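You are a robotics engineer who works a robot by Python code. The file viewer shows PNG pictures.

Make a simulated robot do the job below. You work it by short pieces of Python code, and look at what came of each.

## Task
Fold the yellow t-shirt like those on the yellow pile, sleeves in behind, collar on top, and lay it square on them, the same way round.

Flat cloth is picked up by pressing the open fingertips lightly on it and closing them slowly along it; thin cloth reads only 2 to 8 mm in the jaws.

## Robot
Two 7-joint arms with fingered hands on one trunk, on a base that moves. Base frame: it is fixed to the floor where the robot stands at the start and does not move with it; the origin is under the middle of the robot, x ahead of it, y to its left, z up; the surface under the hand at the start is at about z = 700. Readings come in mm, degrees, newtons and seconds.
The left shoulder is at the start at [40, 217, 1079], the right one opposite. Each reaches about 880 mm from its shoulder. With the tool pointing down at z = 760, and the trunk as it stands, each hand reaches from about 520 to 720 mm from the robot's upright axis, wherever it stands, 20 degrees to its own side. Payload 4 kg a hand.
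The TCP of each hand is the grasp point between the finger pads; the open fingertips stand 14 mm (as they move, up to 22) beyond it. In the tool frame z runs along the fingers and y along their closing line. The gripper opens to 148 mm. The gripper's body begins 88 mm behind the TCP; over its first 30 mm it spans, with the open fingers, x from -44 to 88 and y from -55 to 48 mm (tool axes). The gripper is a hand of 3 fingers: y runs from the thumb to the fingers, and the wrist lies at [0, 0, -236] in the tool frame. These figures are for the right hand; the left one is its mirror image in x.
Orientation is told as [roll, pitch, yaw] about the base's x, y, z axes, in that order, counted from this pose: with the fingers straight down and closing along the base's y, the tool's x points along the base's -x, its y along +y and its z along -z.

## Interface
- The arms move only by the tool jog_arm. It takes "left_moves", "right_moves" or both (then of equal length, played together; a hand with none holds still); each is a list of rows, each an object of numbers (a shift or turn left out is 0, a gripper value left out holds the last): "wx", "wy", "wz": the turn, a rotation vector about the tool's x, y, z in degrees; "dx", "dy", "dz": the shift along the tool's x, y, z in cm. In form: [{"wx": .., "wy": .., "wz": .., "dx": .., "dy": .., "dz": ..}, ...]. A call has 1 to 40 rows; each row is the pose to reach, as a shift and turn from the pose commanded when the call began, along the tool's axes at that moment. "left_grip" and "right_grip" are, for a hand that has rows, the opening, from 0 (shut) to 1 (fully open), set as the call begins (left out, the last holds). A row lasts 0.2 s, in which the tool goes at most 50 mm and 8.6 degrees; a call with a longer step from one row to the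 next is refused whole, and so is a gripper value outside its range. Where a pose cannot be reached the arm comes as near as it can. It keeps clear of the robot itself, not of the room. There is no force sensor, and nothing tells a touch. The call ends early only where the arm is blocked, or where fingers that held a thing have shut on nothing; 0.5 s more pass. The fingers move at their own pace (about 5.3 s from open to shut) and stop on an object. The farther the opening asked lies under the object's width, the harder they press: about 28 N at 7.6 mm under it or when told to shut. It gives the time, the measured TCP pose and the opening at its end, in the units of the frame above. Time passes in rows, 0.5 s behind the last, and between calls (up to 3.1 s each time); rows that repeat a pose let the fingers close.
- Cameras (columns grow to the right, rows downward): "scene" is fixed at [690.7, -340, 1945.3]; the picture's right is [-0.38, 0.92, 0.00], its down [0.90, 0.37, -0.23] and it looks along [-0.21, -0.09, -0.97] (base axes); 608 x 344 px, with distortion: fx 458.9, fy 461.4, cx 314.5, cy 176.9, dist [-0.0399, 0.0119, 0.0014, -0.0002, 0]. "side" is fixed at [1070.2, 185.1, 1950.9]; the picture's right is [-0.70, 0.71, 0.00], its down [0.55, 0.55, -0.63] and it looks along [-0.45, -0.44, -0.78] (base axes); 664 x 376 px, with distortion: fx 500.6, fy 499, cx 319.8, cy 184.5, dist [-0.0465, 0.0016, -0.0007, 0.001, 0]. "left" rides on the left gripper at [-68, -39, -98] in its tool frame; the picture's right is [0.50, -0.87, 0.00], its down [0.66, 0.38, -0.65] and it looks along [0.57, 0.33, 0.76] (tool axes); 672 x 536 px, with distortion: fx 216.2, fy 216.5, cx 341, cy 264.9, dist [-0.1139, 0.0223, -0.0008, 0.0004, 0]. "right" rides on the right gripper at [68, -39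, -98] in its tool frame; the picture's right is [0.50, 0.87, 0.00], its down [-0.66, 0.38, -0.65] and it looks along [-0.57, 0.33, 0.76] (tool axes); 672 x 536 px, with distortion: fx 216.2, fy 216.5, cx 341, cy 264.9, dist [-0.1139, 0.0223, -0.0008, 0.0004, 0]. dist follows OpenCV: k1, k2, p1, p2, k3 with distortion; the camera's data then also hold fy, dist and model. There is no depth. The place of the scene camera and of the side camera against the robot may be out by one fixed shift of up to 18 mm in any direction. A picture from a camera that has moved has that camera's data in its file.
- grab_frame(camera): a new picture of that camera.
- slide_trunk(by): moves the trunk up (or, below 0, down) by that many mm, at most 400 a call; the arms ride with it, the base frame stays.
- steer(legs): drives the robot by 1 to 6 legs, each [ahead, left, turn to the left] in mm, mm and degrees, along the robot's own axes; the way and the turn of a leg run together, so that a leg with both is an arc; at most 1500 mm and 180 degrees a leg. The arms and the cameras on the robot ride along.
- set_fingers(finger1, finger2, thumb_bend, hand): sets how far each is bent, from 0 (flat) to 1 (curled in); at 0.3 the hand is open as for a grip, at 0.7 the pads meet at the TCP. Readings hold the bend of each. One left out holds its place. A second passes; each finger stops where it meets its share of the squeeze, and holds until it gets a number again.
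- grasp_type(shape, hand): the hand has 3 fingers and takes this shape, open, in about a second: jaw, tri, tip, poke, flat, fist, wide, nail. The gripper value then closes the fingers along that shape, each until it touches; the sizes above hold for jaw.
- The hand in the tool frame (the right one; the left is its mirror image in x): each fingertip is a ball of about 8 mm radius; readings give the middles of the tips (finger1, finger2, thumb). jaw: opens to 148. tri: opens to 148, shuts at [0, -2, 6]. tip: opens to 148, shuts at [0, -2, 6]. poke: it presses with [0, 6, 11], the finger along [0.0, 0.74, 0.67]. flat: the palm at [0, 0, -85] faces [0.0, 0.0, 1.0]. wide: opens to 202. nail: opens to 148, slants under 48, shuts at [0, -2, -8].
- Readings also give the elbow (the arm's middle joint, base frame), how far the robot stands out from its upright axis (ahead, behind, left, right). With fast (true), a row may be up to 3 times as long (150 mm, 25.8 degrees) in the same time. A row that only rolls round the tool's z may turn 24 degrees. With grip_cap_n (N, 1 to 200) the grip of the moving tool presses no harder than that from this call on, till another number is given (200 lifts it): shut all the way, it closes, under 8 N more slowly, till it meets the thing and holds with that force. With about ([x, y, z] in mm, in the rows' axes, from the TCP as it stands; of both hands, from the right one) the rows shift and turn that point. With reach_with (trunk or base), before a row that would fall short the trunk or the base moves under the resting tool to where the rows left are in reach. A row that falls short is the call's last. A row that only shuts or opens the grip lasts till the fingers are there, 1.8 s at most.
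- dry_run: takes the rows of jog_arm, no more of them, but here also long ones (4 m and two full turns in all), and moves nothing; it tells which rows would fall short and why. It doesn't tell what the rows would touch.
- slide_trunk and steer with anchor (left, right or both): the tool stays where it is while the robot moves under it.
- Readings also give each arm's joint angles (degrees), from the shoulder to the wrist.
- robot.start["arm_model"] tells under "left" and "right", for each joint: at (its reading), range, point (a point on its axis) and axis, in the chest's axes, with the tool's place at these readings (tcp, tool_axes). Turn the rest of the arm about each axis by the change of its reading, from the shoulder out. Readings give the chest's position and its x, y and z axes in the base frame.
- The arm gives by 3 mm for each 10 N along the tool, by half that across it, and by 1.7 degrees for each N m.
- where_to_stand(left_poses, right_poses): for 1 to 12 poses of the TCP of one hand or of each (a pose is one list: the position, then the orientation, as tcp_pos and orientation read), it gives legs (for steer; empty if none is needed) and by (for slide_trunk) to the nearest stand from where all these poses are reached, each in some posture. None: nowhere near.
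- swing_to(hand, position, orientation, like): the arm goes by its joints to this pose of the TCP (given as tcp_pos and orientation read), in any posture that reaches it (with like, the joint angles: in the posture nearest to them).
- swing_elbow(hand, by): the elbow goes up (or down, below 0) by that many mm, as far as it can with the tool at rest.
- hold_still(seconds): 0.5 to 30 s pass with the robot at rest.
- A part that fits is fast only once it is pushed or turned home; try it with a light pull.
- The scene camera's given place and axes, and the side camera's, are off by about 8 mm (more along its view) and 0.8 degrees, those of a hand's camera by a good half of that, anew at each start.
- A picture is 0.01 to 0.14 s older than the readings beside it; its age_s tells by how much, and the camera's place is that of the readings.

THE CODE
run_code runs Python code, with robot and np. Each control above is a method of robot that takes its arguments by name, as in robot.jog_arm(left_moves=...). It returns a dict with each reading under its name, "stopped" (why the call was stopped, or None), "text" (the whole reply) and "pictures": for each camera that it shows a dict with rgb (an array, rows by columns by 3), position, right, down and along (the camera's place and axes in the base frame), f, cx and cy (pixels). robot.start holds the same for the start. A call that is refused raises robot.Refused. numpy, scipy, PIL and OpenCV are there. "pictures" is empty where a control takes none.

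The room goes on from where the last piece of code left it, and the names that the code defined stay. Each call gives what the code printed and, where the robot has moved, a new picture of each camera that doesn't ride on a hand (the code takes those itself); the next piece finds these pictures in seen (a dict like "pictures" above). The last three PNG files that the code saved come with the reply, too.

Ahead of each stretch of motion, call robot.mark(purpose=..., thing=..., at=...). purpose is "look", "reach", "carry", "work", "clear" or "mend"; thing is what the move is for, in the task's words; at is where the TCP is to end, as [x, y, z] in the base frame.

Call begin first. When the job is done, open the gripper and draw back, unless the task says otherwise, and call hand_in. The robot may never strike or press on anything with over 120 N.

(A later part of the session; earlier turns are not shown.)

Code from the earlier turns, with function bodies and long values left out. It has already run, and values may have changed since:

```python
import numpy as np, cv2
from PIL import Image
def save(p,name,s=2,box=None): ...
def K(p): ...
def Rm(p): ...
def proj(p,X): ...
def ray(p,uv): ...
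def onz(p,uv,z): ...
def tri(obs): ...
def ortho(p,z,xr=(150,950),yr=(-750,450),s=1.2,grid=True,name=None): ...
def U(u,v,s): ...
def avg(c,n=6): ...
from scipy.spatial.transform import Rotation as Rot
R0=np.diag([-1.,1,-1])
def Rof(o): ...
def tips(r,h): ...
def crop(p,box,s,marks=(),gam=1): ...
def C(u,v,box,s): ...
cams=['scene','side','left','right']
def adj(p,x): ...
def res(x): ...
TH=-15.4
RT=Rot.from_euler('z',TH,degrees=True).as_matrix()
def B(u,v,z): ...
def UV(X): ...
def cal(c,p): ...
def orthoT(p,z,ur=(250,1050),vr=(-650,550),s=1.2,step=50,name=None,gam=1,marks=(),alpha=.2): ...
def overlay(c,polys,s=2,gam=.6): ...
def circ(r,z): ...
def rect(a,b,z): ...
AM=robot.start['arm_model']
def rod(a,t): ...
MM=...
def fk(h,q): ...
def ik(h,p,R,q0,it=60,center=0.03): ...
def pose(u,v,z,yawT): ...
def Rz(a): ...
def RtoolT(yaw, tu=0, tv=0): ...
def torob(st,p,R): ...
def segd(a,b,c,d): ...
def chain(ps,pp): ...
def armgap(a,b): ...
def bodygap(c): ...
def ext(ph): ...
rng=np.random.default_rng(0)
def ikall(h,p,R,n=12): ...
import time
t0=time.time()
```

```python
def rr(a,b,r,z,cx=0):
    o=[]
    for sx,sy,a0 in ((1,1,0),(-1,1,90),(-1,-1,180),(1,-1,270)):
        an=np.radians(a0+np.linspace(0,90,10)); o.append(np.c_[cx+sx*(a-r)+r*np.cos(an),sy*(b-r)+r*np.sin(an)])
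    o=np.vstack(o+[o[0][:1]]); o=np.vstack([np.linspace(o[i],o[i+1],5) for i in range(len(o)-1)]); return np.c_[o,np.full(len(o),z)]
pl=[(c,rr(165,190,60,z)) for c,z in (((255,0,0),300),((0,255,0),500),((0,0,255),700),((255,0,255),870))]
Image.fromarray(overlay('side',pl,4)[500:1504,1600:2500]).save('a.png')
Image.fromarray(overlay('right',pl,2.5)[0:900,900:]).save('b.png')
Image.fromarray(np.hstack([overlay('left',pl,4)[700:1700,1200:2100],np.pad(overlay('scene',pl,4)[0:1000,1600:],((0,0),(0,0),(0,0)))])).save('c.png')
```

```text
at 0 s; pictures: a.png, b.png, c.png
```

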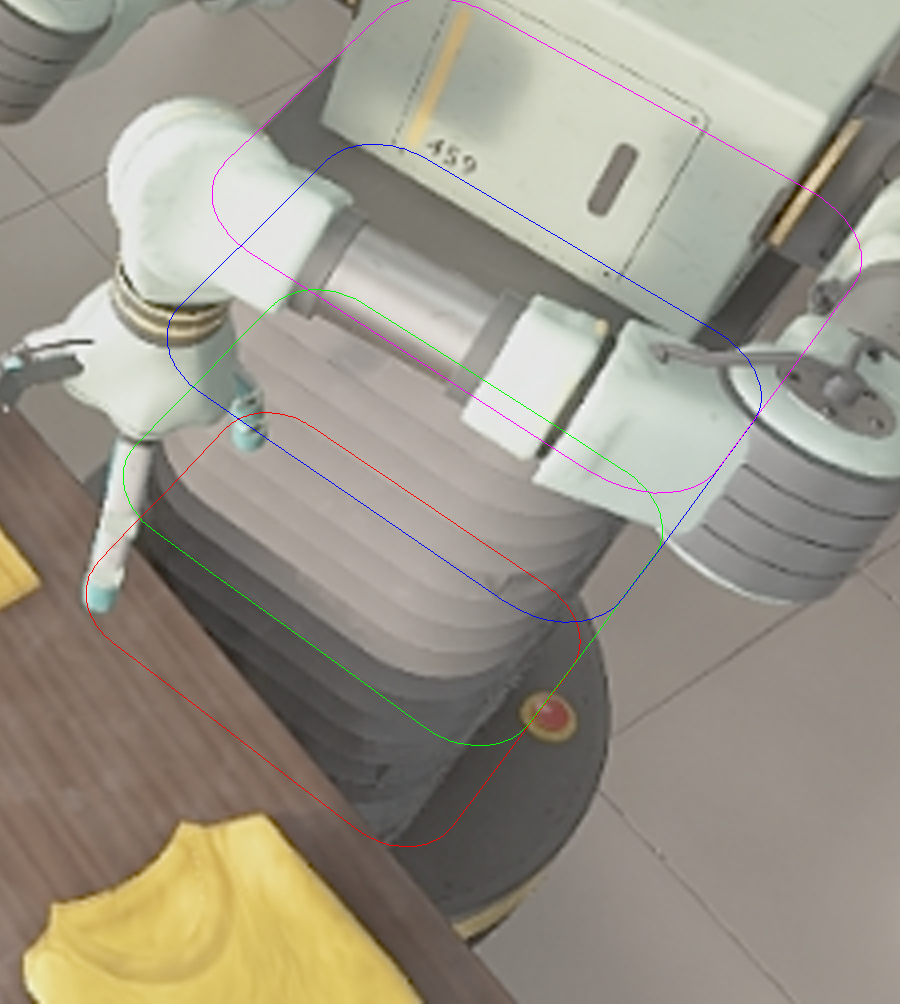

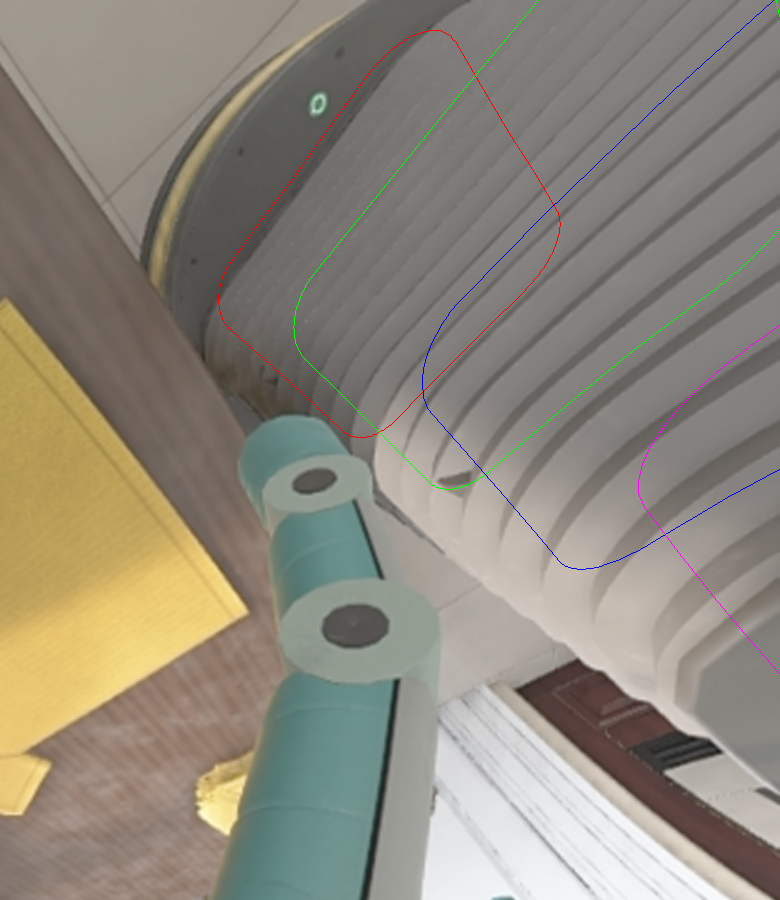

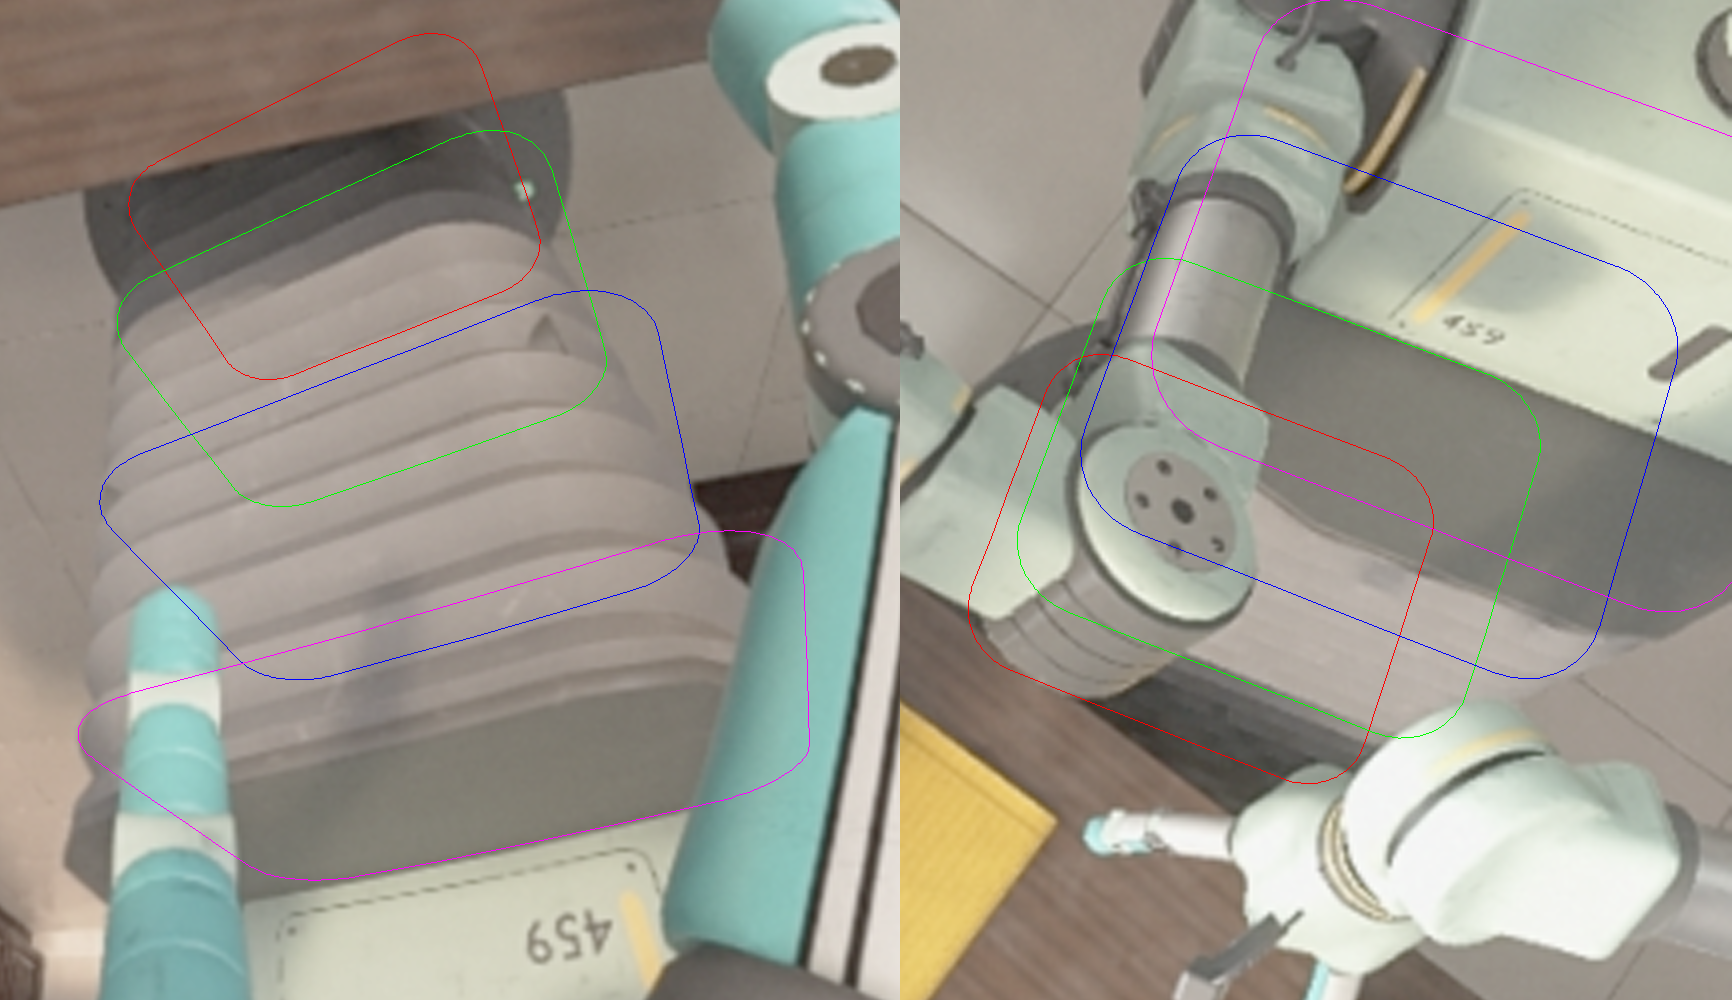

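```python
last=robot.start
def row(p0,Ra,p,R):
    d=Ra.T@(np.asarray(p)-p0)/10; w=np.degrees(Rot.from_matrix(Ra.T@R).as_rotvec())
    return dict(dx=float(d[0]),dy=float(d[1]),dz=float(d[2]),wx=float(w[0]),wy=float(w[1]),wz=float(w[2]))
def cur(h,r=None):
    r=r or last; return np.array(r[h+'_tcp_pos'],float),Rof(r[h+'_orientation'])
def virt(st,p,R):
    # pose for stand st, mapped to the stand the robot has now
    pc,Rc=torob(st,p,R); x0,y0,hd=last['robot x, y, heading']; M=Rz(hd)
    return M@(pc+[5,0,last['chest position'][2]])+[x0,y0,0],M@Rc
def dry(st,L,Rr):
    kw={}
    for h,ps in (('left',L),('right',Rr)):
        if ps: kw[h+'_moves']=[row(*cur(h),*virt(st,p,R)) for p,R in ps]
    try: return robot.dry_run(**kw)['text']
    except robot.Refused as e: return 'REF '+str(e)
for st in ((65,33,-55,1000),(65,45,-55,1000),(65,20,-50,1000),(68,70,-60,1000)):
  for yl,yr in ((0,0),):
    L=[((848,-97,830),RtoolT(yl)),((848,-97,715),RtoolT(yl)),((848,-270,890),RtoolT(yl,0,-45))]
    Rr=[((420,-97,830),RtoolT(yr)),((420,-97,715),RtoolT(yr)),((420,-270,890),RtoolT(yr,0,-45))]
    print(st,yl,yr,dry(st,L,Rr),'\n')
print(RtoolT(0,0,-45)[:,2],RtoolT(0,30,0)[:,2])
```

```text
(65, 33, -55, 1000) 0 0 right hand would fall short: row 1, 2, 3 (row 1: the arm would meet the robot's body; short by 517.0 mm and 40.0 degrees; no clear posture reaches the last pose from here; it does with the base 0.0 mm ahead and 100.0 to the left; it does with the tool turned by [17.0, -12.0, 21.0] degrees about the base axes; with reach_with the robot looks for a place from which the rows are in reach)
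left fingertips at the last pose, as now bent (base frame): [[716.0, 540.0, 936.0], [635.0, 424.0, 936.0], [746.0, 432.0, 1023.0]]
right fingertips at the last pose, as now bent (base frame): [[390.0, 73.0, 936.0], [471.0, 189.0, 936.0], [502.0, 81.0, 1023.0]] 

(65, 45, -55, 1000) 0 0 right hand would fall short: row 1, 2, 3 (row 1: the arm would meet the robot's body; short by 510.0 mm and 40.0 degrees; no clear posture reaches the last pose from here; it does with the base 0.0 mm ahead and 100.0 to the left; it does with the tool turned by [17.0, -12.0, 21.0] degrees about the base axes; with reach_with the robot looks for a place from which the rows are in reach)
left fingertips at the last pose, as now bent (base frame): [[726.0, 533.0, 936.0], [644.0, 417.0, 936.0], [756.0, 425.0, 1023.0]]
right fingertips at the last pose, as now bent (base frame): [[400.0, 66.0, 936.0], [481.0, 183.0, 936.0], [511.0, 75.0, 1023.0]] 

(65, 20, -50, 1000) 0 0 right hand would fall short: row 1, 2, 3 (row 1: the arm would meet the robot's body; short by 494.0 mm and 36.0 degrees; no clear posture reaches the last pose from here; it does with the base 71.0 mm ahead and 71.0 to the left; it does with the tool turned by [16.0, -14.0, 21.0] degrees about the base axes; with reach_with the robot looks for a place from which the rows are in reach)
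left fingertips at the last pose, as now bent (base frame): [[750.0, 484.0, 936.0], [659.0, 375.0, 936.0], [771.0, 374.0, 1023.0]]
right fingertips at the last pose, as now bent (base frame): [[385.0, 47.0, 936.0], [476.0, 156.0, 936.0], [497.0, 46.0, 1023.0]] 

(68, 70, -60, 1000) 0 0 right hand would fall short: row 1, 2, 3 (row 1: the arm would meet the robot's body; short by 519.0 mm and 44.0 degrees; the last pose is in reach with the trunk moved by 200.0 mm; with reach_with the robot looks for a place from which the rows are in reach)
left fingertips at the last pose, as now bent (base frame): [[697.0, 580.0, 936.0], [626.0, 457.0, 936.0], [736.0, 475.0, 1023.0]]
right fingertips at the last pose, as now bent (base frame): [[412.0, 86.0, 936.0], [483.0, 209.0, 936.0], [523.0, 104.0, 1023.0]] 

[ 0.         -0.70710678 -0.70710678] [ 0.5        0.        -0.8660254]
at 0 s; pictures: scene, side
```

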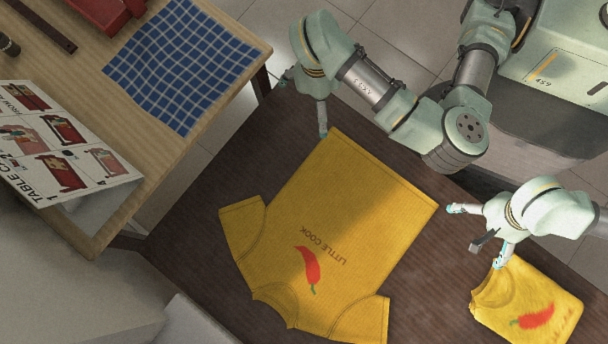

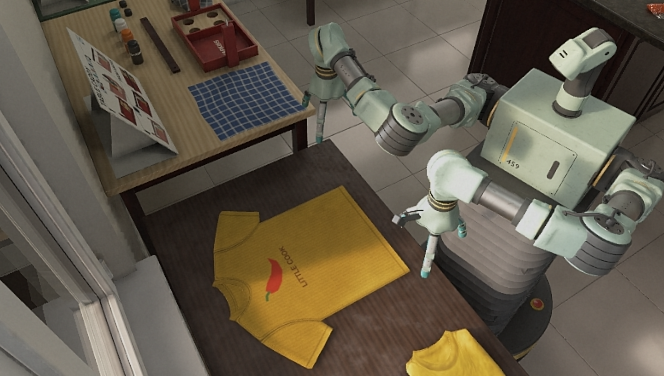

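```python
import re
def short(t): return ' | '.join(l[:230] for l in t.split('\n') if 'fingertips' not in l)
for ph in (40,45,50,55):
 for dv in (60,100,140,180):
  for zc in (1000,1078):
    st=(65,-97-dv,ph,zc)
    out=[]
    for yl,yr in ((0,0),):
        L=[((420,-97,900),RtoolT(yl)),((420,-97,712),RtoolT(yl))]
        Rr=[((848,-97,800),RtoolT(yr)),((848,-97,712),RtoolT(yr))]
        p,R=torob(st,(848,-97,948),np.eye(3))
        print(st,round(np.linalg.norm(p-MM['right']['pt'][1])),short(dry(st,L,Rr)))
```

```text
ich the rows a
(65, -157, 45, 1078) 644 left hand would fall short: row 1 (row 1: the arm would meet the other arm; short by 146.0 mm and 28.0 degrees; another posture of the arm reaches the last pose; with reach_with the robot looks for a place from which the rows are 
(65, -197, 45, 1000) 645 left hand would fall short: row 1, 2 (row 1: the arm would meet the other arm; short by 103.0 mm and 26.0 degrees; another posture of the arm reaches the last pose; with reach_with the robot looks for a place from which the rows a
(65, -197, 45, 1078) 656 left hand would fall short: row 1 (row 1: the arm would meet the other arm; short by 93.0 mm and 21.0 degrees; another posture of the arm reaches the last pose; with reach_with the robot looks for a place from which the rows are i | right hand would fall short: row 2 (row 2: the arm is stretched; short by 33.0 mm and 0.0 degrees; the last pose is in reach with the trunk moved by -50.0 mm; with reach_with the robot looks for a place from which the rows are in 
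(65, -237, 45, 1000) 660 left hand would fall short: row 1 (row 1: the arm would meet the other arm; short by 73.0 mm and 23.0 degrees; another posture of the arm reaches the last pose; with reach_with the robot looks for a place from which the rows are i | right hand would fall short: row 1, 2 (row 1: the arm is stretched; short by 13.0 mm and 2.0 degrees; no clear posture reaches the last pose from here; it does with the base 100.0 mm ahead and 0.0 to the left; it does with the too
(65, -237, 45, 1078) 671 left hand would fall short: row 1 (row 1: the arm would meet the other arm; short by 89.0 mm and 25.0 degrees; another posture of the arm reaches the last pose; with reach_with the robot looks for a place from which the rows are i | right hand would fall short: row 1, 2 (row 1: the arm is stretched; short by 13.0 mm and 2.0 degrees; no clear posture reaches the last pose from here; it does with the base 100.0 mm ahead and 0.0 to the left; it does with the too
(65, -277, 45, 1000) 677 left hand would fall short: row 1 (row 1: the arm would meet the other arm; short by 42.0 mm and 19.0 degrees; another posture of the arm reaches the last pose; with reach_with the robot looks for a place from which the rows are i | right hand would fall short: row 1, 2 (row 1: the arm is stretched; short by 35.0 mm and 4.0 degrees; no clear posture reaches the last pose from here; it does with the base 100.0 mm ahead and 0.0 to the left; it does with the too
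(65, -277, 45, 1078) 687 left hand would fall short: row 1 (row 1: the arm would meet the other arm; short by 60.0 mm and 20.0 degrees; another posture of the arm reaches the last pose; with reach_with the robot looks for a place from which the rows are i | right hand would fall short: row 1, 2 (row 1: the arm is stretched; short by 35.0 mm and 4.0 degrees; no clear posture reaches the last pose from here; it does with the base 100.0 mm ahead and 0.0 to the left; it does with the too
(65, -157, 50, 1000) 618 left hand would fall short: row 1, 2 (row 1: the arm would meet the other arm; short by 152.0 mm and 30.0 degrees; no clear posture reaches the last pose from here; it does with the base -100.0 mm ahead and 0.0 to the left; it doe
(65, -157, 50, 1078) 630 left hand would fall short: row 1, 2 (row 1: the arm would meet the other arm; short by 163.0 mm and 31.0 degrees; no clear posture reaches the last pose from here; it does with the base -100.0 mm ahead and 0.0 to the left; it doe
(65, -197, 50, 1000) 630 left hand would fall short: row 1, 2 (row 1: the arm would meet the other arm; short by 122.0 mm and 29.0 degrees; another posture of the arm reaches the last pose; with reach_with the robot looks for a place from which the rows a
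(65, -197, 50, 1078) 641 left hand would fall short: row 1, 2 (row 1: the arm would meet the other arm; short by 135.0 mm and 30.0 degrees; another posture of the arm reaches the last pose; with reach_with the robot looks for a place from which the rows a
(65, -237, 50, 1000) 644 left hand would fall short: row 1, 2 (row 1: the arm would meet the other arm; short by 92.0 mm and 27.0 degrees; another posture of the arm reaches the last pose; with reach_with the robot looks for a place from which the rows ar
(65, -237, 50, 1078) 655 left hand would fall short: row 1 (row 1: the arm would meet the other arm; short by 107.0 mm and 28.0 degrees; another posture of the arm reaches the last pose; with reach_with the robot looks for a place from which the rows are  | right hand would fall short: row 2 (row 2: the arm is stretched; short by 30.0 mm and 0.0 degrees; the last pose is in reach with the trunk moved by -50.0 mm; with reach_with the robot looks for a place from which the rows are in 
(65, -277, 50, 1000) 661 left hand would fall short: row 1 (row 1: the arm would meet the other arm; short by 61.0 mm and 23.0 degrees; another posture of the arm reaches the last pose; with reach_with the robot looks for a place from which the rows are i | right hand would fall short: row 1, 2 (row 1: the arm is stretched; short by 13.0 mm and 2.0 degrees; no clear posture reaches the last pose from here; it does with the base 100.0 mm ahead and 0.0 to the left; it does with the too
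(65, -277, 50, 1078) 672 left hand would fall short: row 1 (row 1: the arm would meet the other arm; short by 78.0 mm and 25.0 degrees; another posture of the arm reaches the last pose; with reach_with the robot looks for a place from which the rows are i | right hand would fall short: row 1, 2 (row 1: the arm is stretched; short by 15.0 mm and 2.0 degrees; no clear posture reaches the last pose from here; it does with the base 100.0 mm ahead and 0.0 to the left; it does with the too
(65, -157, 55, 1000) 605 left hand would fall short: row 1, 2 (row 1: the arm would meet the other arm; short by 167.0 mm and 32.0 degrees; no clear posture reaches the last pose from here; it does with the base -71.0 mm ahead and -71.0 to the left; it do
(65, -157, 55, 1078) 617 left hand would fall short: row 1, 2 (row 1: the arm would meet the other arm; short by 178.0 mm and 33.0 degrees; no clear posture reaches the last pose from here; it does with the base -71.0 mm ahead and -71.0 to the left; it do
(65, -197, 55, 1000) 616 left hand would fall short: row 1, 2 (row 1: the arm would meet the other arm; short by 139.0 mm and 32.0 degrees; no clear posture reaches the last pose from here; it does with the base -100.0 mm ahead and 0.0 to the left; it doe
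(65, -197, 55, 1078) 628 left hand would fall short: row 1, 2 (row 1: the arm would meet the other arm; short by 152.0 mm and 32.0 degrees; no clear posture reaches the last pose from here; it does with the base -100.0 mm ahead and 0.0 to the left; it doe
(65, -237, 55, 1000) 630 left hand would fall short: row 1, 2 (row 1: the arm would meet the other arm; short by 111.0 mm and 31.0 degrees; another posture of the arm reaches the last pose; with reach_with the robot looks for a place from which the rows a
(65, -237, 55, 1078) 641 left hand would fall short: row 1, 2 (row 1: the arm would meet the other arm; short by 123.0 mm and 31.0 degrees; another posture of the arm reaches the last pose; with reach_with the robot looks for a place from which the rows a
(65, -277, 55, 1000) 646 left hand would fall short: row 1 (row 1: the arm would meet the other arm; short by 80.0 mm and 27.0 degrees; another posture of the arm reaches the last pose; with reach_with the robot looks for a place from which the rows are i
(65, -277, 55, 1078) 657 left hand would fall short: row 1 (row 1: the arm would meet the other arm; short by 95.0 mm and 28.0 degrees; another posture of the arm reaches the last pose; with reach_with the robot looks for a place from which the rows are i | right hand would fall short: row 2 (row 2: the arm is stretched; short by 44.0 mm and 0.0 degrees; the last pose is in reach with the trunk moved by -50.0 mm; with reach_with the robot looks for a place from which the rows are in
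at 0 s; pictures: scene, side
```

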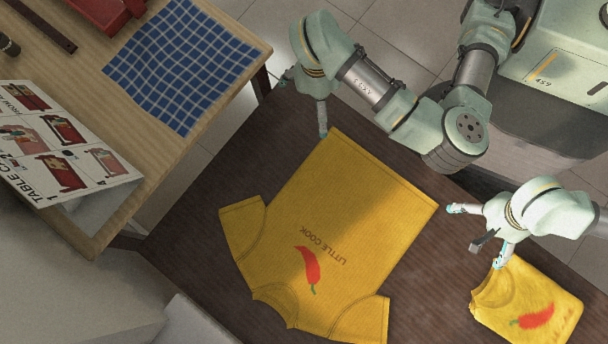

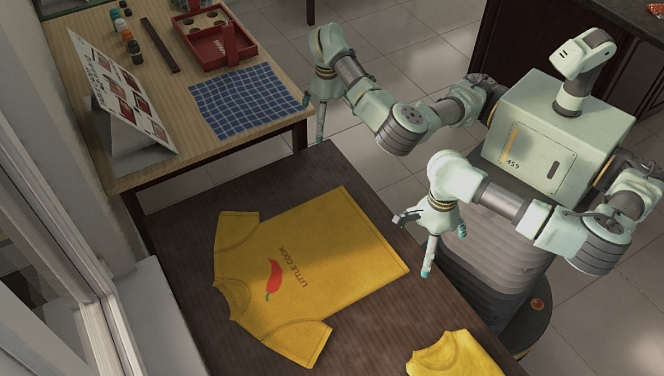

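```python
def why(t):
    o=[]
    for l in t.split('\n'):
        if 'fingertips' in l: continue
        m=re.search(r'^(\w+) hand would fall short: (.*?)\((row \d+: [^;]*); (short by [^;]*); ([^;]*)',l)
        o.append(' '.join(m.groups()) if m else l[:80])
    return ' | '.join(o)
pL,RL=cur('left')
for ph in (45,50,55,60):
 for dv in (100,130,160):
  for zc in (1000,1050):
    st=(65,-97-dv,ph,zc)
    p,R=virt(st,(418,-97,712),RtoolT(0))
    t=robot.dry_run(left_moves=[row(pL,RL,[450,-50,p[2]],R),row(pL,RL,p,R)])['text']
    pf,_=torob(st,(848,-97,948),np.eye(3))
    print(st,round(np.linalg.norm(pf-MM['right']['pt'][1])),p.round(),why(t))
```

```text
(65, -197, 45, 1000) 645 [ 320. -180.  790.] every row is in reach
(65, -197, 45, 1050) 651 [ 320. -180.  740.] every row is in reach
(65, -227, 45, 1000) 656 [ 341. -159.  790.] every row is in reach
(65, -227, 45, 1050) 662 [ 341. -159.  740.] every row is in reach
(65, -257, 45, 1000) 668 [ 362. -137.  790.] every row is in reach
(65, -257, 45, 1050) 674 [ 362. -137.  740.] every row is in reach
(65, -197, 50, 1000) 630 [ 303. -207.  790.] every row is in reach
(65, -197, 50, 1050) 636 [ 303. -207.  740.] every row is in reach
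(65, -227, 50, 1000) 641 [ 326. -188.  790.] every row is in reach
(65, -227, 50, 1050) 647 [ 326. -188.  740.] every row is in reach
(65, -257, 50, 1000) 652 [ 349. -168.  790.] every row is in reach
(65, -257, 50, 1050) 658 [ 349. -168.  740.] every row is in reach
(65, -197, 55, 1000) 616 [ 284. -233.  790.] left row 2  row 2: joint 2 at its end (1 is at the shoulder) short by 6.0 mm and 0.0 degrees no clear posture reaches the last pose from here
(65, -197, 55, 1050) 623 [ 284. -233.  740.] every row is in reach
(65, -227, 55, 1000) 626 [ 309. -215.  790.] every row is in reach
(65, -227, 55, 1050) 633 [ 309. -215.  740.] every row is in reach
(65, -257, 55, 1000) 638 [ 333. -198.  790.] every row is in reach
(65, -257, 55, 1050) 644 [ 333. -198.  740.] every row is in reach
(65, -197, 60, 1000) 604 [ 263. -257.  790.] left row 2  row 2: joint 2 at its end (1 is at the shoulder) short by 39.0 mm and 0.0 degrees no clear posture reaches the last pose from here
(65, -197, 60, 1050) 611 [ 263. -257.  740.] left row 2  row 2: joint 2 at its end (1 is at the shoulder) short by 35.0 mm and 0.0 degrees no clear posture reaches the last pose from here
(65, -227, 60, 1000) 614 [ 289. -242.  790.] left row 2  row 2: joint 2 at its end (1 is at the shoulder) short by 16.0 mm and 0.0 degrees no clear posture reaches the last pose from here
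(65, -227, 60, 1050) 620 [ 289. -242.  740.] left row 2  row 2: joint 2 at its end (1 is at the shoulder) short by 11.0 mm and 0.0 degrees no clear posture reaches the last pose from here
(65, -257, 60, 1000) 624 [ 315. -227.  790.] every row is in reach
(65, -257, 60, 1050) 630 [ 315. -227.  740.] every row is in reach
at 0 s; pictures: scene, side
```

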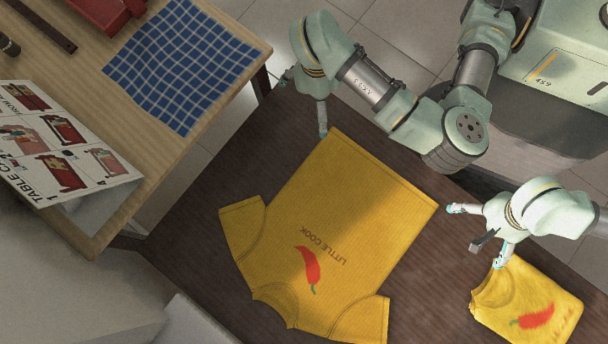

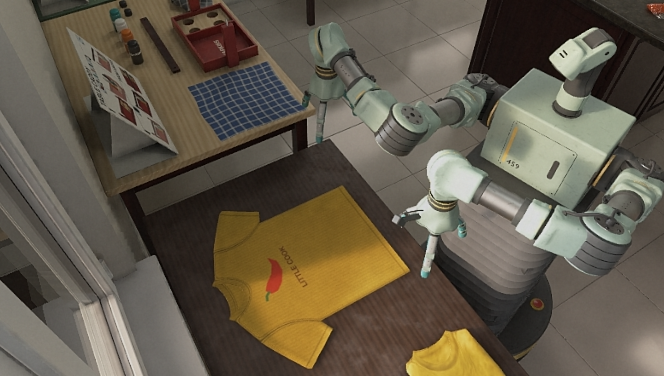

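```python
CMD={}
def sync(r):
    global last; last=r
    for h in ('left','right'): CMD[h]=cur(h,r)
def stand(r=None):
    r=r or last; x0,y0,hd=r['robot x, y, heading']; a=UV([x0,y0]); return (round(a[0],1),round(a[1],1),round(hd-TH,1),r['chest position'][2])
def leg(u,v,ph):
    x0,y0,hd=last['robot x, y, heading']; d=(Rz(hd).T@(B(u,v,0)-[x0,y0,0]))[:2]; th=np.radians(ph+TH-hd)
    if abs(th)>1e-4:
        V=np.array([[np.sin(th),-(1-np.cos(th))],[1-np.cos(th),np.sin(th)]])/th; d=np.linalg.solve(V,d)
    return [float(d[0]),float(d[1]),float(np.degrees(th))]
def show(r=None):
    r=r or last; print('t',r['time'],'stopped',r['stopped'],'stand',stand(r))
    for h in ('left','right'):
        p,R=cur(h,r); print(' ',h,'uv',UV(p).round(1),'err',UV(p-CMD[h][0]).round(1),'ori',r[h+'_orientation'],'open',r[h+'_opening'],'q',np.round(r[h+'_joint angles']).astype(int).tolist(),'elbow',UV(r[h+'_elbow']).round())
        print('     tips',r[h+'_fingertips'],'z',tips(r,h)[:,2].round(1),'bend',r[h+'_bend'])
robot.mark(purpose='reach',thing='yellow t-shirt, left shoulder and hem',at=B(855,-97,760).round().tolist())
l=leg(68,-237,55);print(l)
r=robot.steer(legs=[l]);sync(r);print(r['text'][:300]);show()
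r=robot.slide_trunk(by=-60);sync(r);show()
```

```text
[-82.08555600277447, -236.80071478410056, 39.6]
time: 2.4
left_tcp_pos: [386.5, -4.0, 993.5]
left_orientation: [0.0, 0.2, 39.6]
left_opening: 147.8
left_shape: jaw
left_bend: [0.3, 0.3, 0.3]
left_fingertips: [[-71.6, 40.6, 6.9], [71.0, 41.3, 6.6], [-0.1, -81.9, 5.3]]
left_joint angles: [111.0, 4.5, -90.4, 87.1, -106.1, 112.7, -44.0]
left_elbow: [
t 2.4 stopped None stand (np.float64(69.3), np.float64(-233.6), 55.0, 1078.2)
  left uv [373.7  98.8 993.5] err [0. 0. 0.] ori [0.0, 0.2, 39.6] open 147.8 q [111, 4, -90, 87, -106, 113, -44] elbow [ 113.  200. 1210.]
     tips [[-71.6, 40.6, 6.9], [71.0, 41.3, 6.6], [-0.1, -81.9, 5.3]] z [986.4 987.1 988.2] bend [0.3, 0.3, 0.3]
  right uv [ 659.8 -235.8 1027.1] err [0. 0. 0.] ori [0.1, 0.2, 39.5] open 147.8 q [108, -5, 74, 106, 23, 126, -62] elbow [ 468.  -45. 1200.]
     tips [[70.9, 41.1, 6.2], [-72.0, 41.4, 6.0], [0.0, -82.3, 6.1]] z [1021.2 1020.9 1020.9] bend [0.3, 0.3, 0.3]
t 3.8 stopped None stand (np.float64(69.5), np.float64(-233.7), 55.0, 1018.7)
  left uv [374.9  97.1 934.7] err [0. 0. 0.] ori [0.1, 0.1, 39.6] open 147.8 q [111, 4, -90, 87, -106, 113, -44] elbow [ 113.  199. 1151.]
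     tips [[-71.6, 40.6, 6.9], [71.0, 41.3, 6.6], [-0.1, -81.9, 5.3]] z [927.7 928.3 929.3] bend [0.3, 0.3, 0.3]
  right uv [ 660.5 -237.9  967.4] err [0. 0. 0.] ori [0.2, 0.1, 39.5] open 147.8 q [108, -4, 74, 106, 23, 127, -62] elbow [ 469.  -46. 1141.]
     tips [[70.9, 41.1, 6.2], [-72.0, 41.4, 6.0], [0.0, -82.3, 6.1]] z [961.5 961.4 961. ] bend [0.3, 0.3, 0.3]
at 4 s; pictures: scene, side
```

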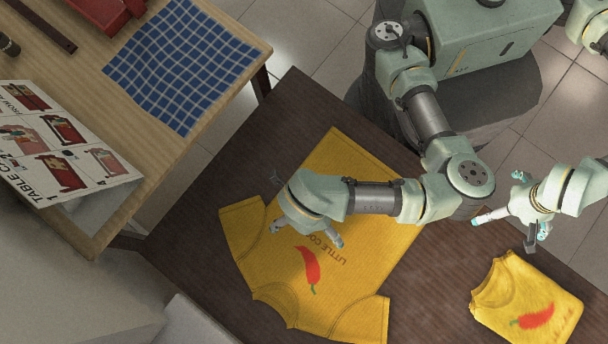

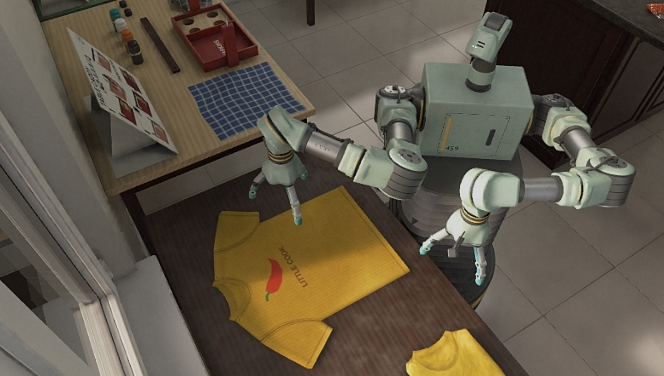

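```python
def chest(r=None):
    r=r or last; A=np.array(r['chest axes']).T; u,s,vt=np.linalg.svd(A); return np.array(r['chest position']),u@vt
def tochest(p,R):
    c,A=chest(); return A.T@(RT@np.array(p,float)-c),A.T@RT@R
def c2T(p):
    c,A=chest(); return UV(c+np.asarray(p)@A.T)
for h in ('left','right'): print(c2T(fk(h,last[h+'_joint angles'])[0]).round(1))
p,R=tochest((845,-110,830),RtoolT(-30))
qg,e,ps,pp=ik('right',p,R,[85,50,-95,40,-110,95,-100]);print(qg.round(),e,c2T(ps[3]).round())
q0=np.array(last['right_joint angles'])
for s in np.linspace(0,1,11):
    pp,RR,ps,_=fk('right',q0+(qg-q0)*s);print(c2T(pp).round(),c2T(ps[3]).round(),c2T(ps[5]).round())
P1={c:avg(c,4) for c in cams}
Q1={c:cal(c,P1[c]) for c in cams}
save(P1['left'],'a.png',2);save(P1['right'],'b.png',2)
a=orthoT(Q1['left'],742,(330,650),(120,480),2.2,20);b=orthoT(Q1['right'],702,(580,900),(-370,-10),2.2,20)
Image.fromarray(np.hstack([a,b])).save('c.png')
```

```text
[371.3  94.  937.5]
[ 656.8 -240.8  970.1]
[ 110.   51. -128.   47.  -96.   99. -170.] 194.64381974721738 [ 627. -288. 1087.]
[ 657. -241.  970.] [ 468.  -46. 1140.] [ 657. -241. 1206.]
[ 641. -343. 1081.] [ 491.  -68. 1150.] [ 630. -258. 1300.]
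[ 574. -403. 1202.] [ 510.  -89. 1157.] [ 587. -244. 1376.]
[ 474. -395. 1310.] [ 526. -109. 1160.] [ 546. -201. 1423.]
[ 376. -312. 1381.] [ 542. -128. 1160.] [ 523. -136. 1438.]
[ 318. -171. 1392.] [ 558. -148. 1155.] [ 527.  -65. 1420.]
[ 329.  -15. 1335.] [ 573. -169. 1147.] [ 562.   -5. 1373.]
[ 416.  102. 1219.] [ 589. -193. 1135.] [ 624.   28. 1303.]
[ 558.  134. 1071.] [ 604. -221. 1121.] [ 700.   22. 1221.]
[715.  59. 928.] [ 618. -252. 1104.] [ 778.  -26. 1138.]
[ 844. -110.  830.] [ 627. -288. 1087.] [ 843. -112. 1065.]
at 4 s; pictures: a.png, b.png, c.png
```

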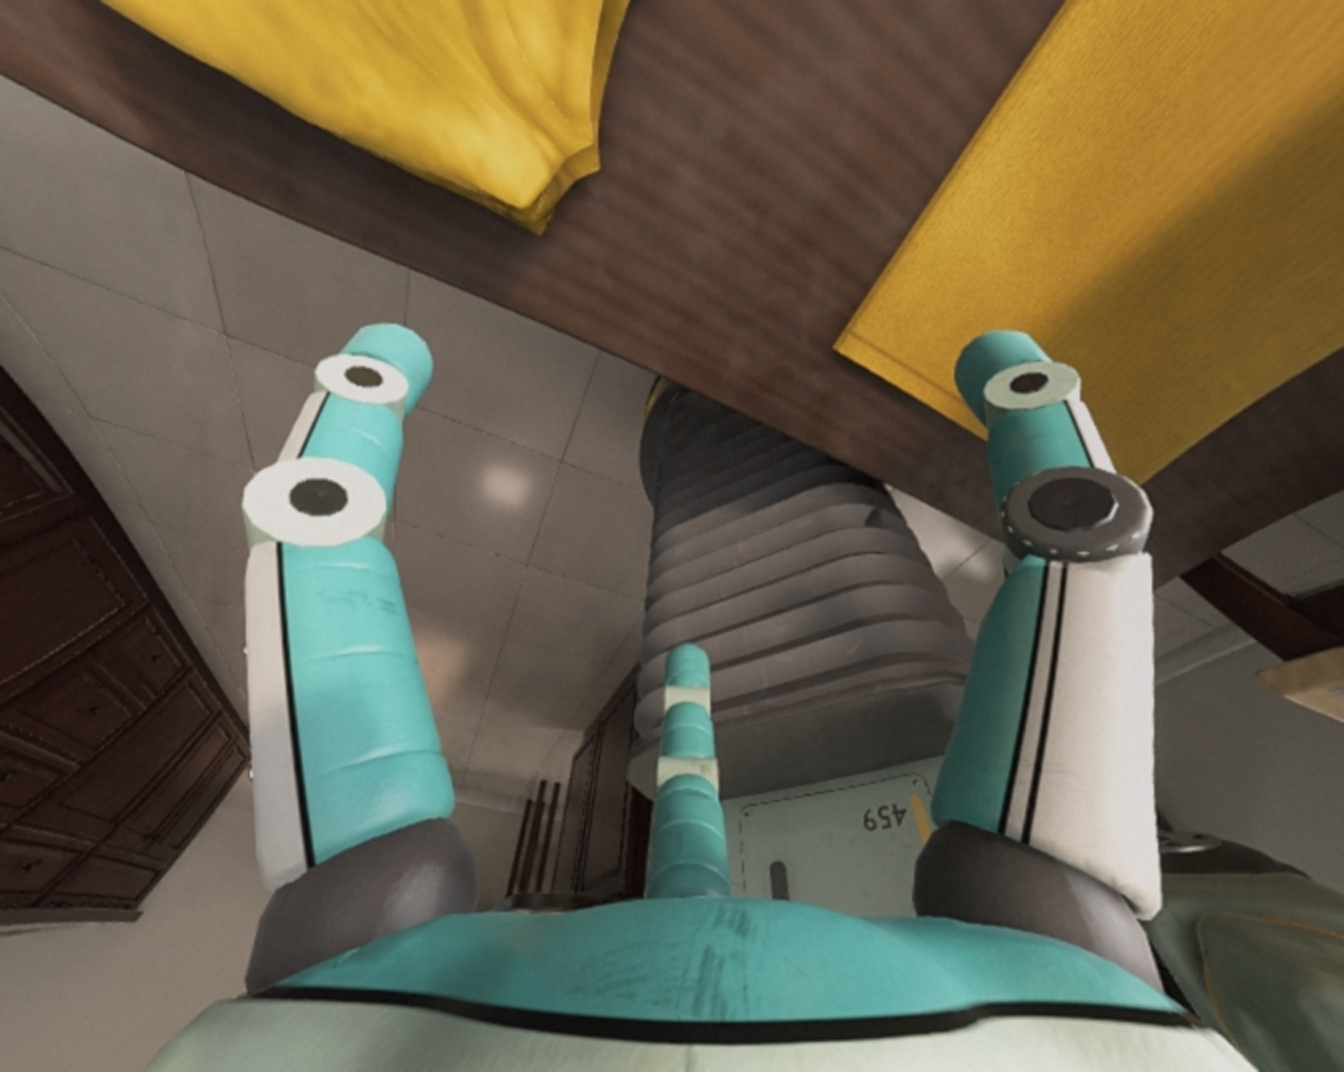

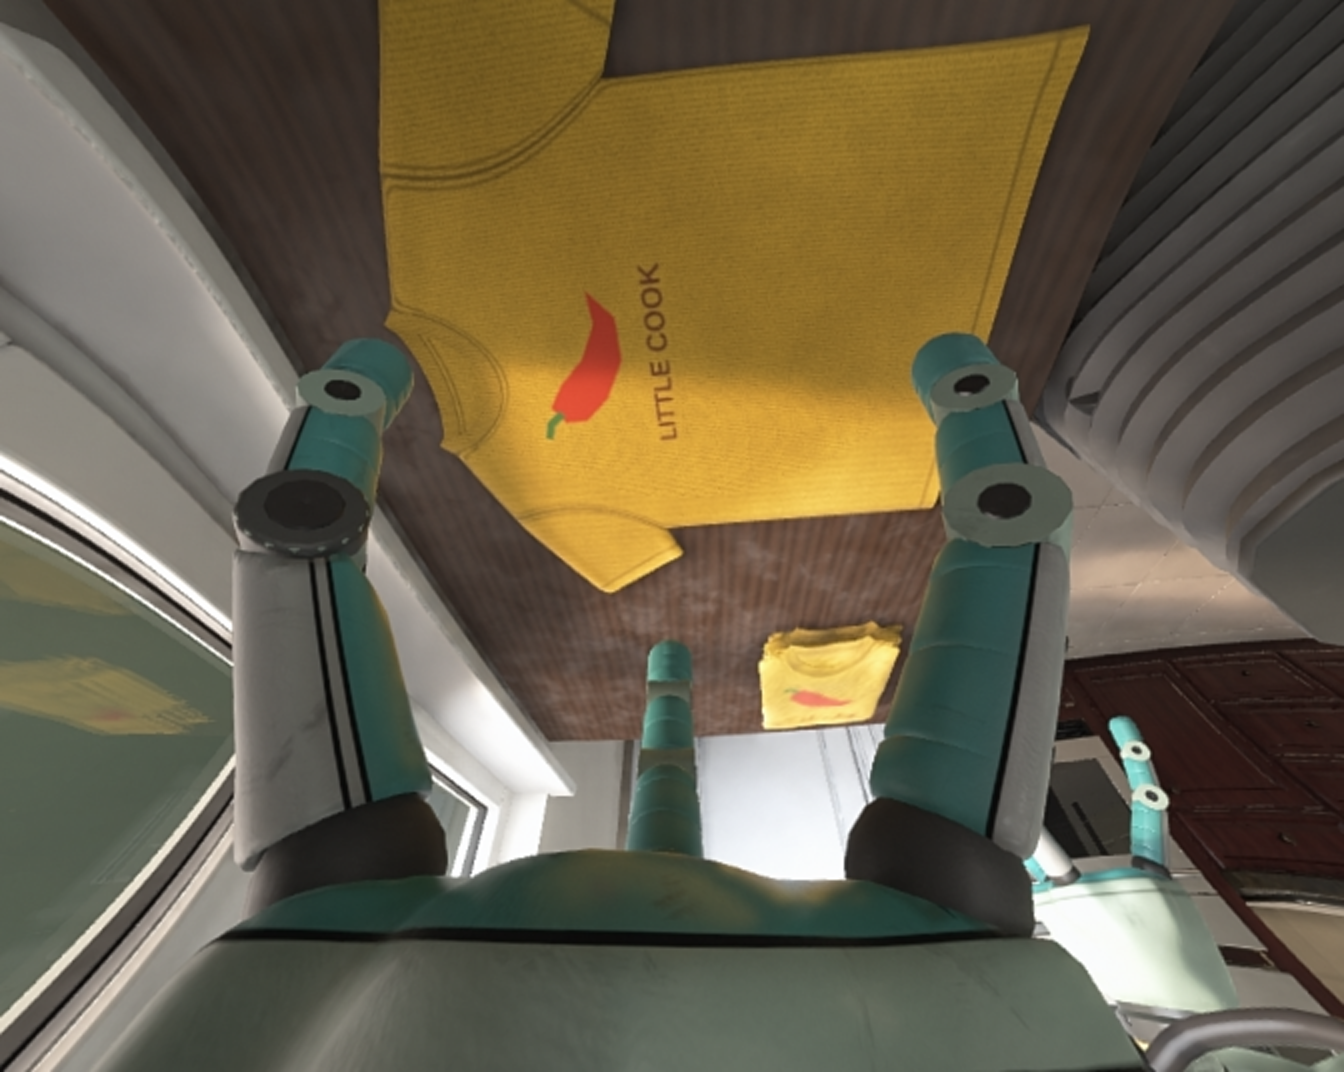

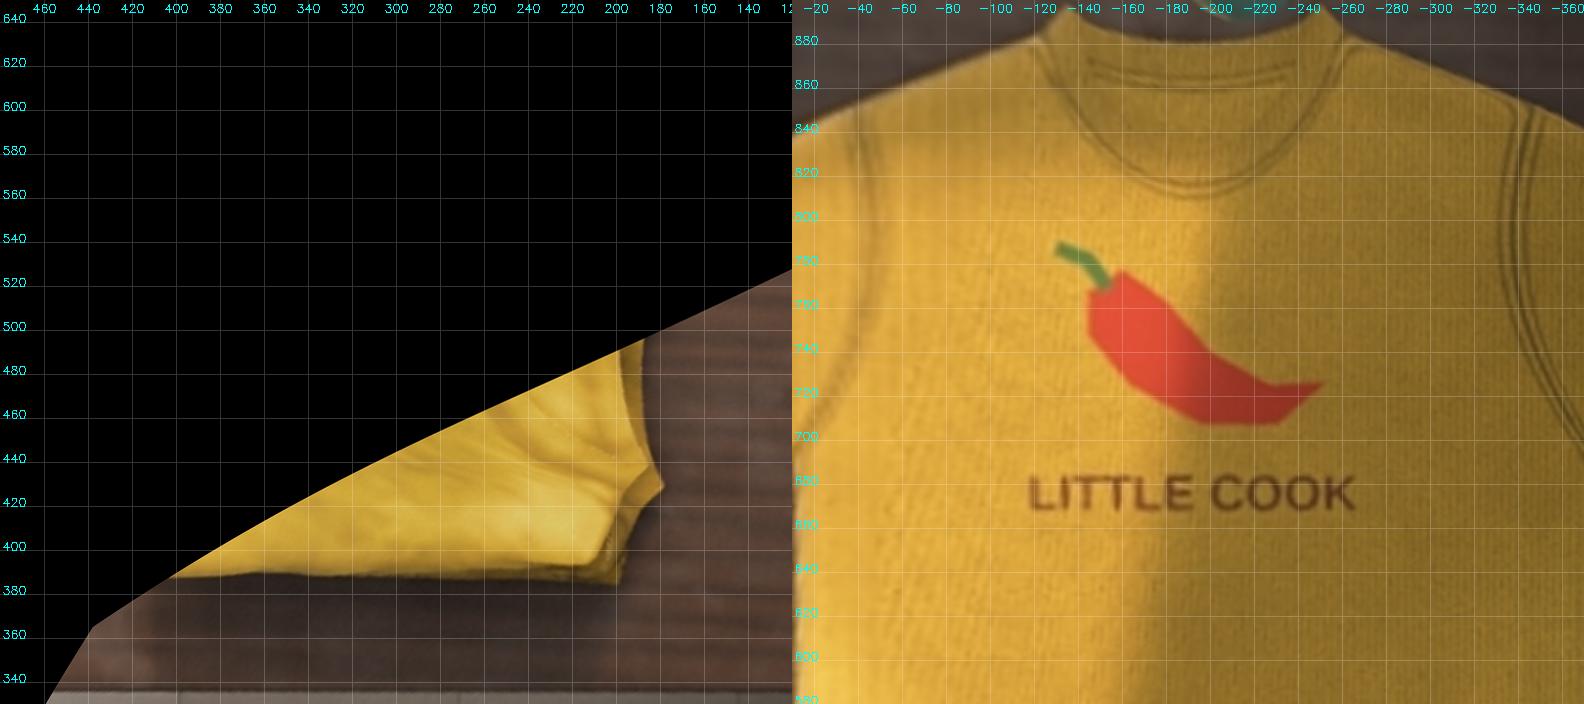

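```python
def ikq3(h,p,R,q0,q3,it=60):
    m=MM[h];q=np.array(q0,float);q[2]=q3;idx=[0,1,3,4,5,6]
    for k in range(it):
        pp,RR,ps,axs=fk(h,q); e=np.r_[p-pp,200*Rot.from_matrix(R@RR.T).as_rotvec()]
        if np.linalg.norm(e)<.05: break
        J=(np.vstack([np.cross(axs,pp-ps).T,200*axs.T])*np.pi/180)[:,idx]
        dq=np.linalg.solve(J.T@J+.01*np.eye(6),J.T@e); dq*=min(1,10/np.abs(dq).max()); q[idx]+=dq
    pp,RR,ps,axs=fk(h,q); return q,np.linalg.norm(p-pp)+200*np.linalg.norm(Rot.from_matrix(R@RR.T).as_rotvec()),ps,pp
p,R=tochest((845,-110,830),RtoolT(-30))
q=np.array([90,40,74,45,23,110,-20.])
for q3 in (74,110,140,74,40,0,-40,-70,-100):
    q,e,ps,pp=ikq3('right',p,R,q,q3);print(q.round(),round(e),c2T(ps[3]).round())
qB,e,ps,pp=ikq3('right',p,R,[85,50,-100,45,115,-100,0],-95);print('B',qB.round(),e)
for s in np.linspace(0,1,11):
    pp,RR,ps,_=fk('right',q0+(qB-q0)*s);print(c2T(pp).round(),c2T(ps[3]).round(),c2T(ps[5]).round())
```

```text
[ 89.  15.  74.  45.  58. 125.  72.] 0 [ 569. -119. 1021.]
[103.  16. 110.  45.  34. 100.  87.] 0 [ 567. -126. 1087.]
[113.  23. 140.  45.   5.  85. 104.] 0 [ 578. -164. 1128.]
[ 89.  15.  74.  45.  58. 125.  72.] 0 [ 569. -119. 1021.]
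[ 77.  23.  40.  45.  76. 154.  60.] 0 [ 586. -152.  969.]
[ 71.  36.   0.  45.  94. 188.  48.] 0 [ 612. -218.  955.]
[ 77.  48. -40.  45. 110. 217.  38.] 0 [ 629. -268.  985.]
[ 87.  53. -70.  45. 121. 233.  31.] 0 [ 633. -286. 1018.]
[  99.   53. -100.   45.  132.  248.   23.] 0 [ 632. -291. 1053.]
B [  97.   53.  -95.   45.  130. -115.   24.] 0.0004053744552464938
[ 657. -241.  970.] [ 468.  -46. 1140.] [ 657. -241. 1206.]
[ 714. -362. 1082.] [ 494.  -67. 1141.] [ 645. -256. 1280.]
[ 727. -440. 1254.] [ 517.  -87. 1140.] [ 623. -247. 1343.]
[ 692. -424. 1447.] [ 538. -108. 1136.] [ 602. -215. 1386.]
[ 637. -300. 1592.] [ 556. -129. 1130.] [ 591. -165. 1405.]
[ 604. -103. 1631.] [ 573. -151. 1121.] [ 598. -107. 1396.]
[ 621.   93. 1544.] [ 589. -173. 1110.] [ 626.  -55. 1360.]
[ 684.  207. 1358.] [ 603. -198. 1096.] [ 673.  -21. 1301.]
[ 763.  199. 1137.] [ 615. -226. 1081.] [ 731.  -16. 1226.]
[823.  78. 946.] [ 626. -256. 1064.] [ 792.  -46. 1144.]
[ 845. -110.  830.] [ 633. -291. 1047.] [ 845. -110. 1066.]
at 4 s; pictures: none, as the robot has not moved
```

```python
def check(st,pl,Rl,pr,Rr,label=''):
    best=None
    sols={}
    for h,p,R,q3s,seed in (('left',pl,Rl,(-80,-100,-120),[100,10,-95,80,-106,110,0]),('right',pr,Rr,(100,120,143),[115,10,135,70,10,85,0])):
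        pc,Rc=torob(st,p,R); sols[h]=[]
        for q3 in q3s:
            q,e,ps,pp=ikq3(h,pc,Rc,seed,q3); q[6]=(q[6]+180)%360-180
            mg=np.minimum(q-MM[h]['rng'][:,0],MM[h]['rng'][:,1]-q).min()
            if e<1: sols[h].append((q,mg,chain(ps,pp)))
    c=[(min(a[1],b[1],6)*30+armgap(a[2],b[2]),a,b) for a in sols['left'] for b in sols['right']]
    if not c: print(label,st,'NO',{h:len(v) for h,v in sols.items()});return
    s,a,b=max(c,key=lambda t:t[0]);print(label,st,'L',a[0].round().astype(int).tolist(),round(a[1]),'R',b[0].round().astype(int).tolist(),round(b[1]),'gap',round(armgap(a[2],b[2])))
s1=(69.5,-233.7,55,1018)
check(s1,(399,-97,722),RtoolT(150),(855,-97,722),RtoolT(90),'pinch0')
check(s1,(414,-97,715),RtoolT(150),(840,-97,715),RtoolT(90),'pinch1')
check(s1,(414,-97,815),RtoolT(150),(840,-97,815),RtoolT(90),'lift')
for u0 in (-70,-40):
  check((u0,-150,0,1150),(350,73,1095),RtoolT(60),(350,-353,1095),RtoolT(0),'top')
  check((u0,-150,0,1150),(540,73,905),RtoolT(60),(540,-353,905),RtoolT(0),'mid')
check((110,-150,0,1150),(720,73,715),RtoolT(60),(720,-353,715),RtoolT(0),'end')
check((110,-150,0,1150),(555,88,722),RtoolT(60),(555,-368,722),RtoolT(0),'f2')
for st in ((110,-150,0,1100),(110,-50,0,1100),(95,-150,15,1100),(85,-150,25,1100),(75,-230,25,1100),(75,-200,35,1100)):
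  check(st,(570,-160,715),RtoolT(150),(730,-160,715),RtoolT(90),'midp')
  check(st,(570,-160,985),RtoolT(150),(730,-160,985),RtoolT(90),'midup')
for st in ((30,200,25,1150),(30,130,35,1150),(50,100,45,1150),(0,150,30,1150)):
  check(st,(407,185,1010),RtoolT(150),(567,185,1010),RtoolT(90),'p0')
  check(st,(407,410,760),RtoolT(150),(567,410,760),RtoolT(90),'p1')
```

```text
pinch0 (69.5, -233.7, 55, 1018) L [88, -19, -100, 93, -122, 97, 88] 4 R [97, 25, 143, 35, 14, 81, -13] 4 gap 161
pinch1 (69.5, -233.7, 55, 1018) L [87, -20, -100, 89, -122, 97, 85] 3 R [100, 23, 143, 45, 16, 74, -14] 4 gap 157
lift (69.5, -233.7, 55, 1018) L [108, -20, -100, 90, -98, 89, 85] 3 R [112, 22, 143, 46, 5, 82, -14] 4 gap 135
top (-70, -150, 0, 1150) L [108, 46, -80, 111, -120, 135, -11] 29 R [150, -34, 143, 111, 24, 82, 21] -11 gap 332
mid (-70, -150, 0, 1150) L [103, 26, -120, 68, -94, 87, -20] 27 R [111, -20, 143, 67, 29, 72, 43] 3 gap 401
top (-40, -150, 0, 1150) L [110, 48, -80, 117, -115, 133, -6] 27 R [153, -36, 143, 117, 25, 81, 18] -13 gap 318
mid (-40, -150, 0, 1150) L [83, 33, -80, 78, -136, 117, -25] 28 R [115, -23, 143, 78, 35, 68, 38] 0 gap 389
end (110, -150, 0, 1150) L [74, 23, -100, 53, -115, 81, -22] 46 R [88, -15, 143, 53, 37, 58, 51] 4 gap 414
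f2 (110, -150, 0, 1150) L [57, 45, -80, 104, -146, 99, -2] 18 R [97, -29, 143, 104, 84, 47, 3] -6 gap 369
midp (110, -150, 0, 1100) L [90, 5, -120, 90, -109, 71, 125] 27 R [87, -28, 143, 34, 22, 72, -14] -5 gap 71
midup (110, -150, 0, 1100) L [99, 11, -80, 92, -125, 126, 99] 34 R [116, -30, 143, 39, 14, 103, -29] -7 gap 22
midp (110, -50, 0, 1100) L [64, -6, -80, 74, -157, 115, 98] 7 R [93, -24, 143, 50, 32, 64, -29] -1 gap 84
midup (110, -50, 0, 1100) L [99, -5, -80, 76, -128, 126, 98] 18 R [120, -25, 143, 54, 16, 95, -40] -2 gap 23
midp (95, -150, 15, 1100) L [76, -9, -100, 70, -128, 94, 98] 14 R [95, -20, 143, 59, 36, 61, -24] 3 gap 91
midup (95, -150, 15, 1100) L [112, -9, -100, 72, -96, 102, 91] 14 R [122, -21, 143, 62, 17, 90, -31] 2 gap 28
midp (85, -150, 25, 1100) L [63, -23, -80, 53, -157, 111, 73] 0 R [98, -12, 143, 69, 43, 55, -31] 4 gap 103
midup (85, -150, 25, 1100) L [101, -23, -80, 56, -129, 125, 71] 0 R [127, -12, 143, 72, 15, 82, -30] 4 gap 45
midp (75, -230, 25, 1100) L [65, -13, -80, 60, -154, 111, 70] 10 R [93, -15, 143, 54, 33, 63, -15] 4 gap 88
midup (75, -230, 25, 1100) L [99, -12, -80, 63, -130, 127, 67] 11 R [121, -15, 143, 57, 13, 91, -23] 4 gap 34
midp (75, -200, 35, 1100) L [73, -32, -100, 39, -127, 94, 70] -9 R [99, -5, 143, 73, 44, 53, -29] 4 gap 106
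midup (75, -200, 35, 1100) L [112, -31, -100, 43, -97, 109, 62] -8 R [129, -6, 143, 75, 13, 78, -24] 4 gap 53
p0 (30, 200, 25, 1150) L [98, -14, -80, 91, -124, 121, 99] 9 R [135, -25, 143, 103, 32, 69, -41] -2 gap 83
p1 (30, 200, 25, 1150) L [61, 18, -80, 101, -157, 118, 75] 7 R [95, -36, 143, 61, 40, 60, -2] -13 gap 103
p0 (30, 130, 35, 1150) L [97, -14, -80, 90, -124, 121, 88] 9 R [136, -22, 143, 105, 32, 66, -33] 1 gap 81
p1 (30, 130, 35, 1150) L [63, 13, -80, 90, -154, 114, 61] 10 R [94, -29, 143, 56, 36, 61, 6] -6 gap 109
p0 (50, 100, 45, 1150) L [120, -18, -100, 90, -85, 86, 90] 5 R [140, -17, 143, 114, 32, 58, -28] 4 gap 95
p1 (50, 100, 45, 1150) L [63, 6, -80, 84, -155, 114, 51] 9 R [97, -26, 143, 67, 43, 57, 4] -3 gap 112
p0 (0, 150, 30, 1150) L [97, -14, -80, 84, -126, 123, 87] 9 R [132, -22, 143, 96, 29, 70, -33] 1 gap 73
p1 (0, 150, 30, 1150) L [64, 14, -80, 88, -152, 113, 64] 12 R [90, -26, 143, 43, 27, 67, 9] -3 gap 107
at 4 s; pictures: none, as the robot has not moved
```

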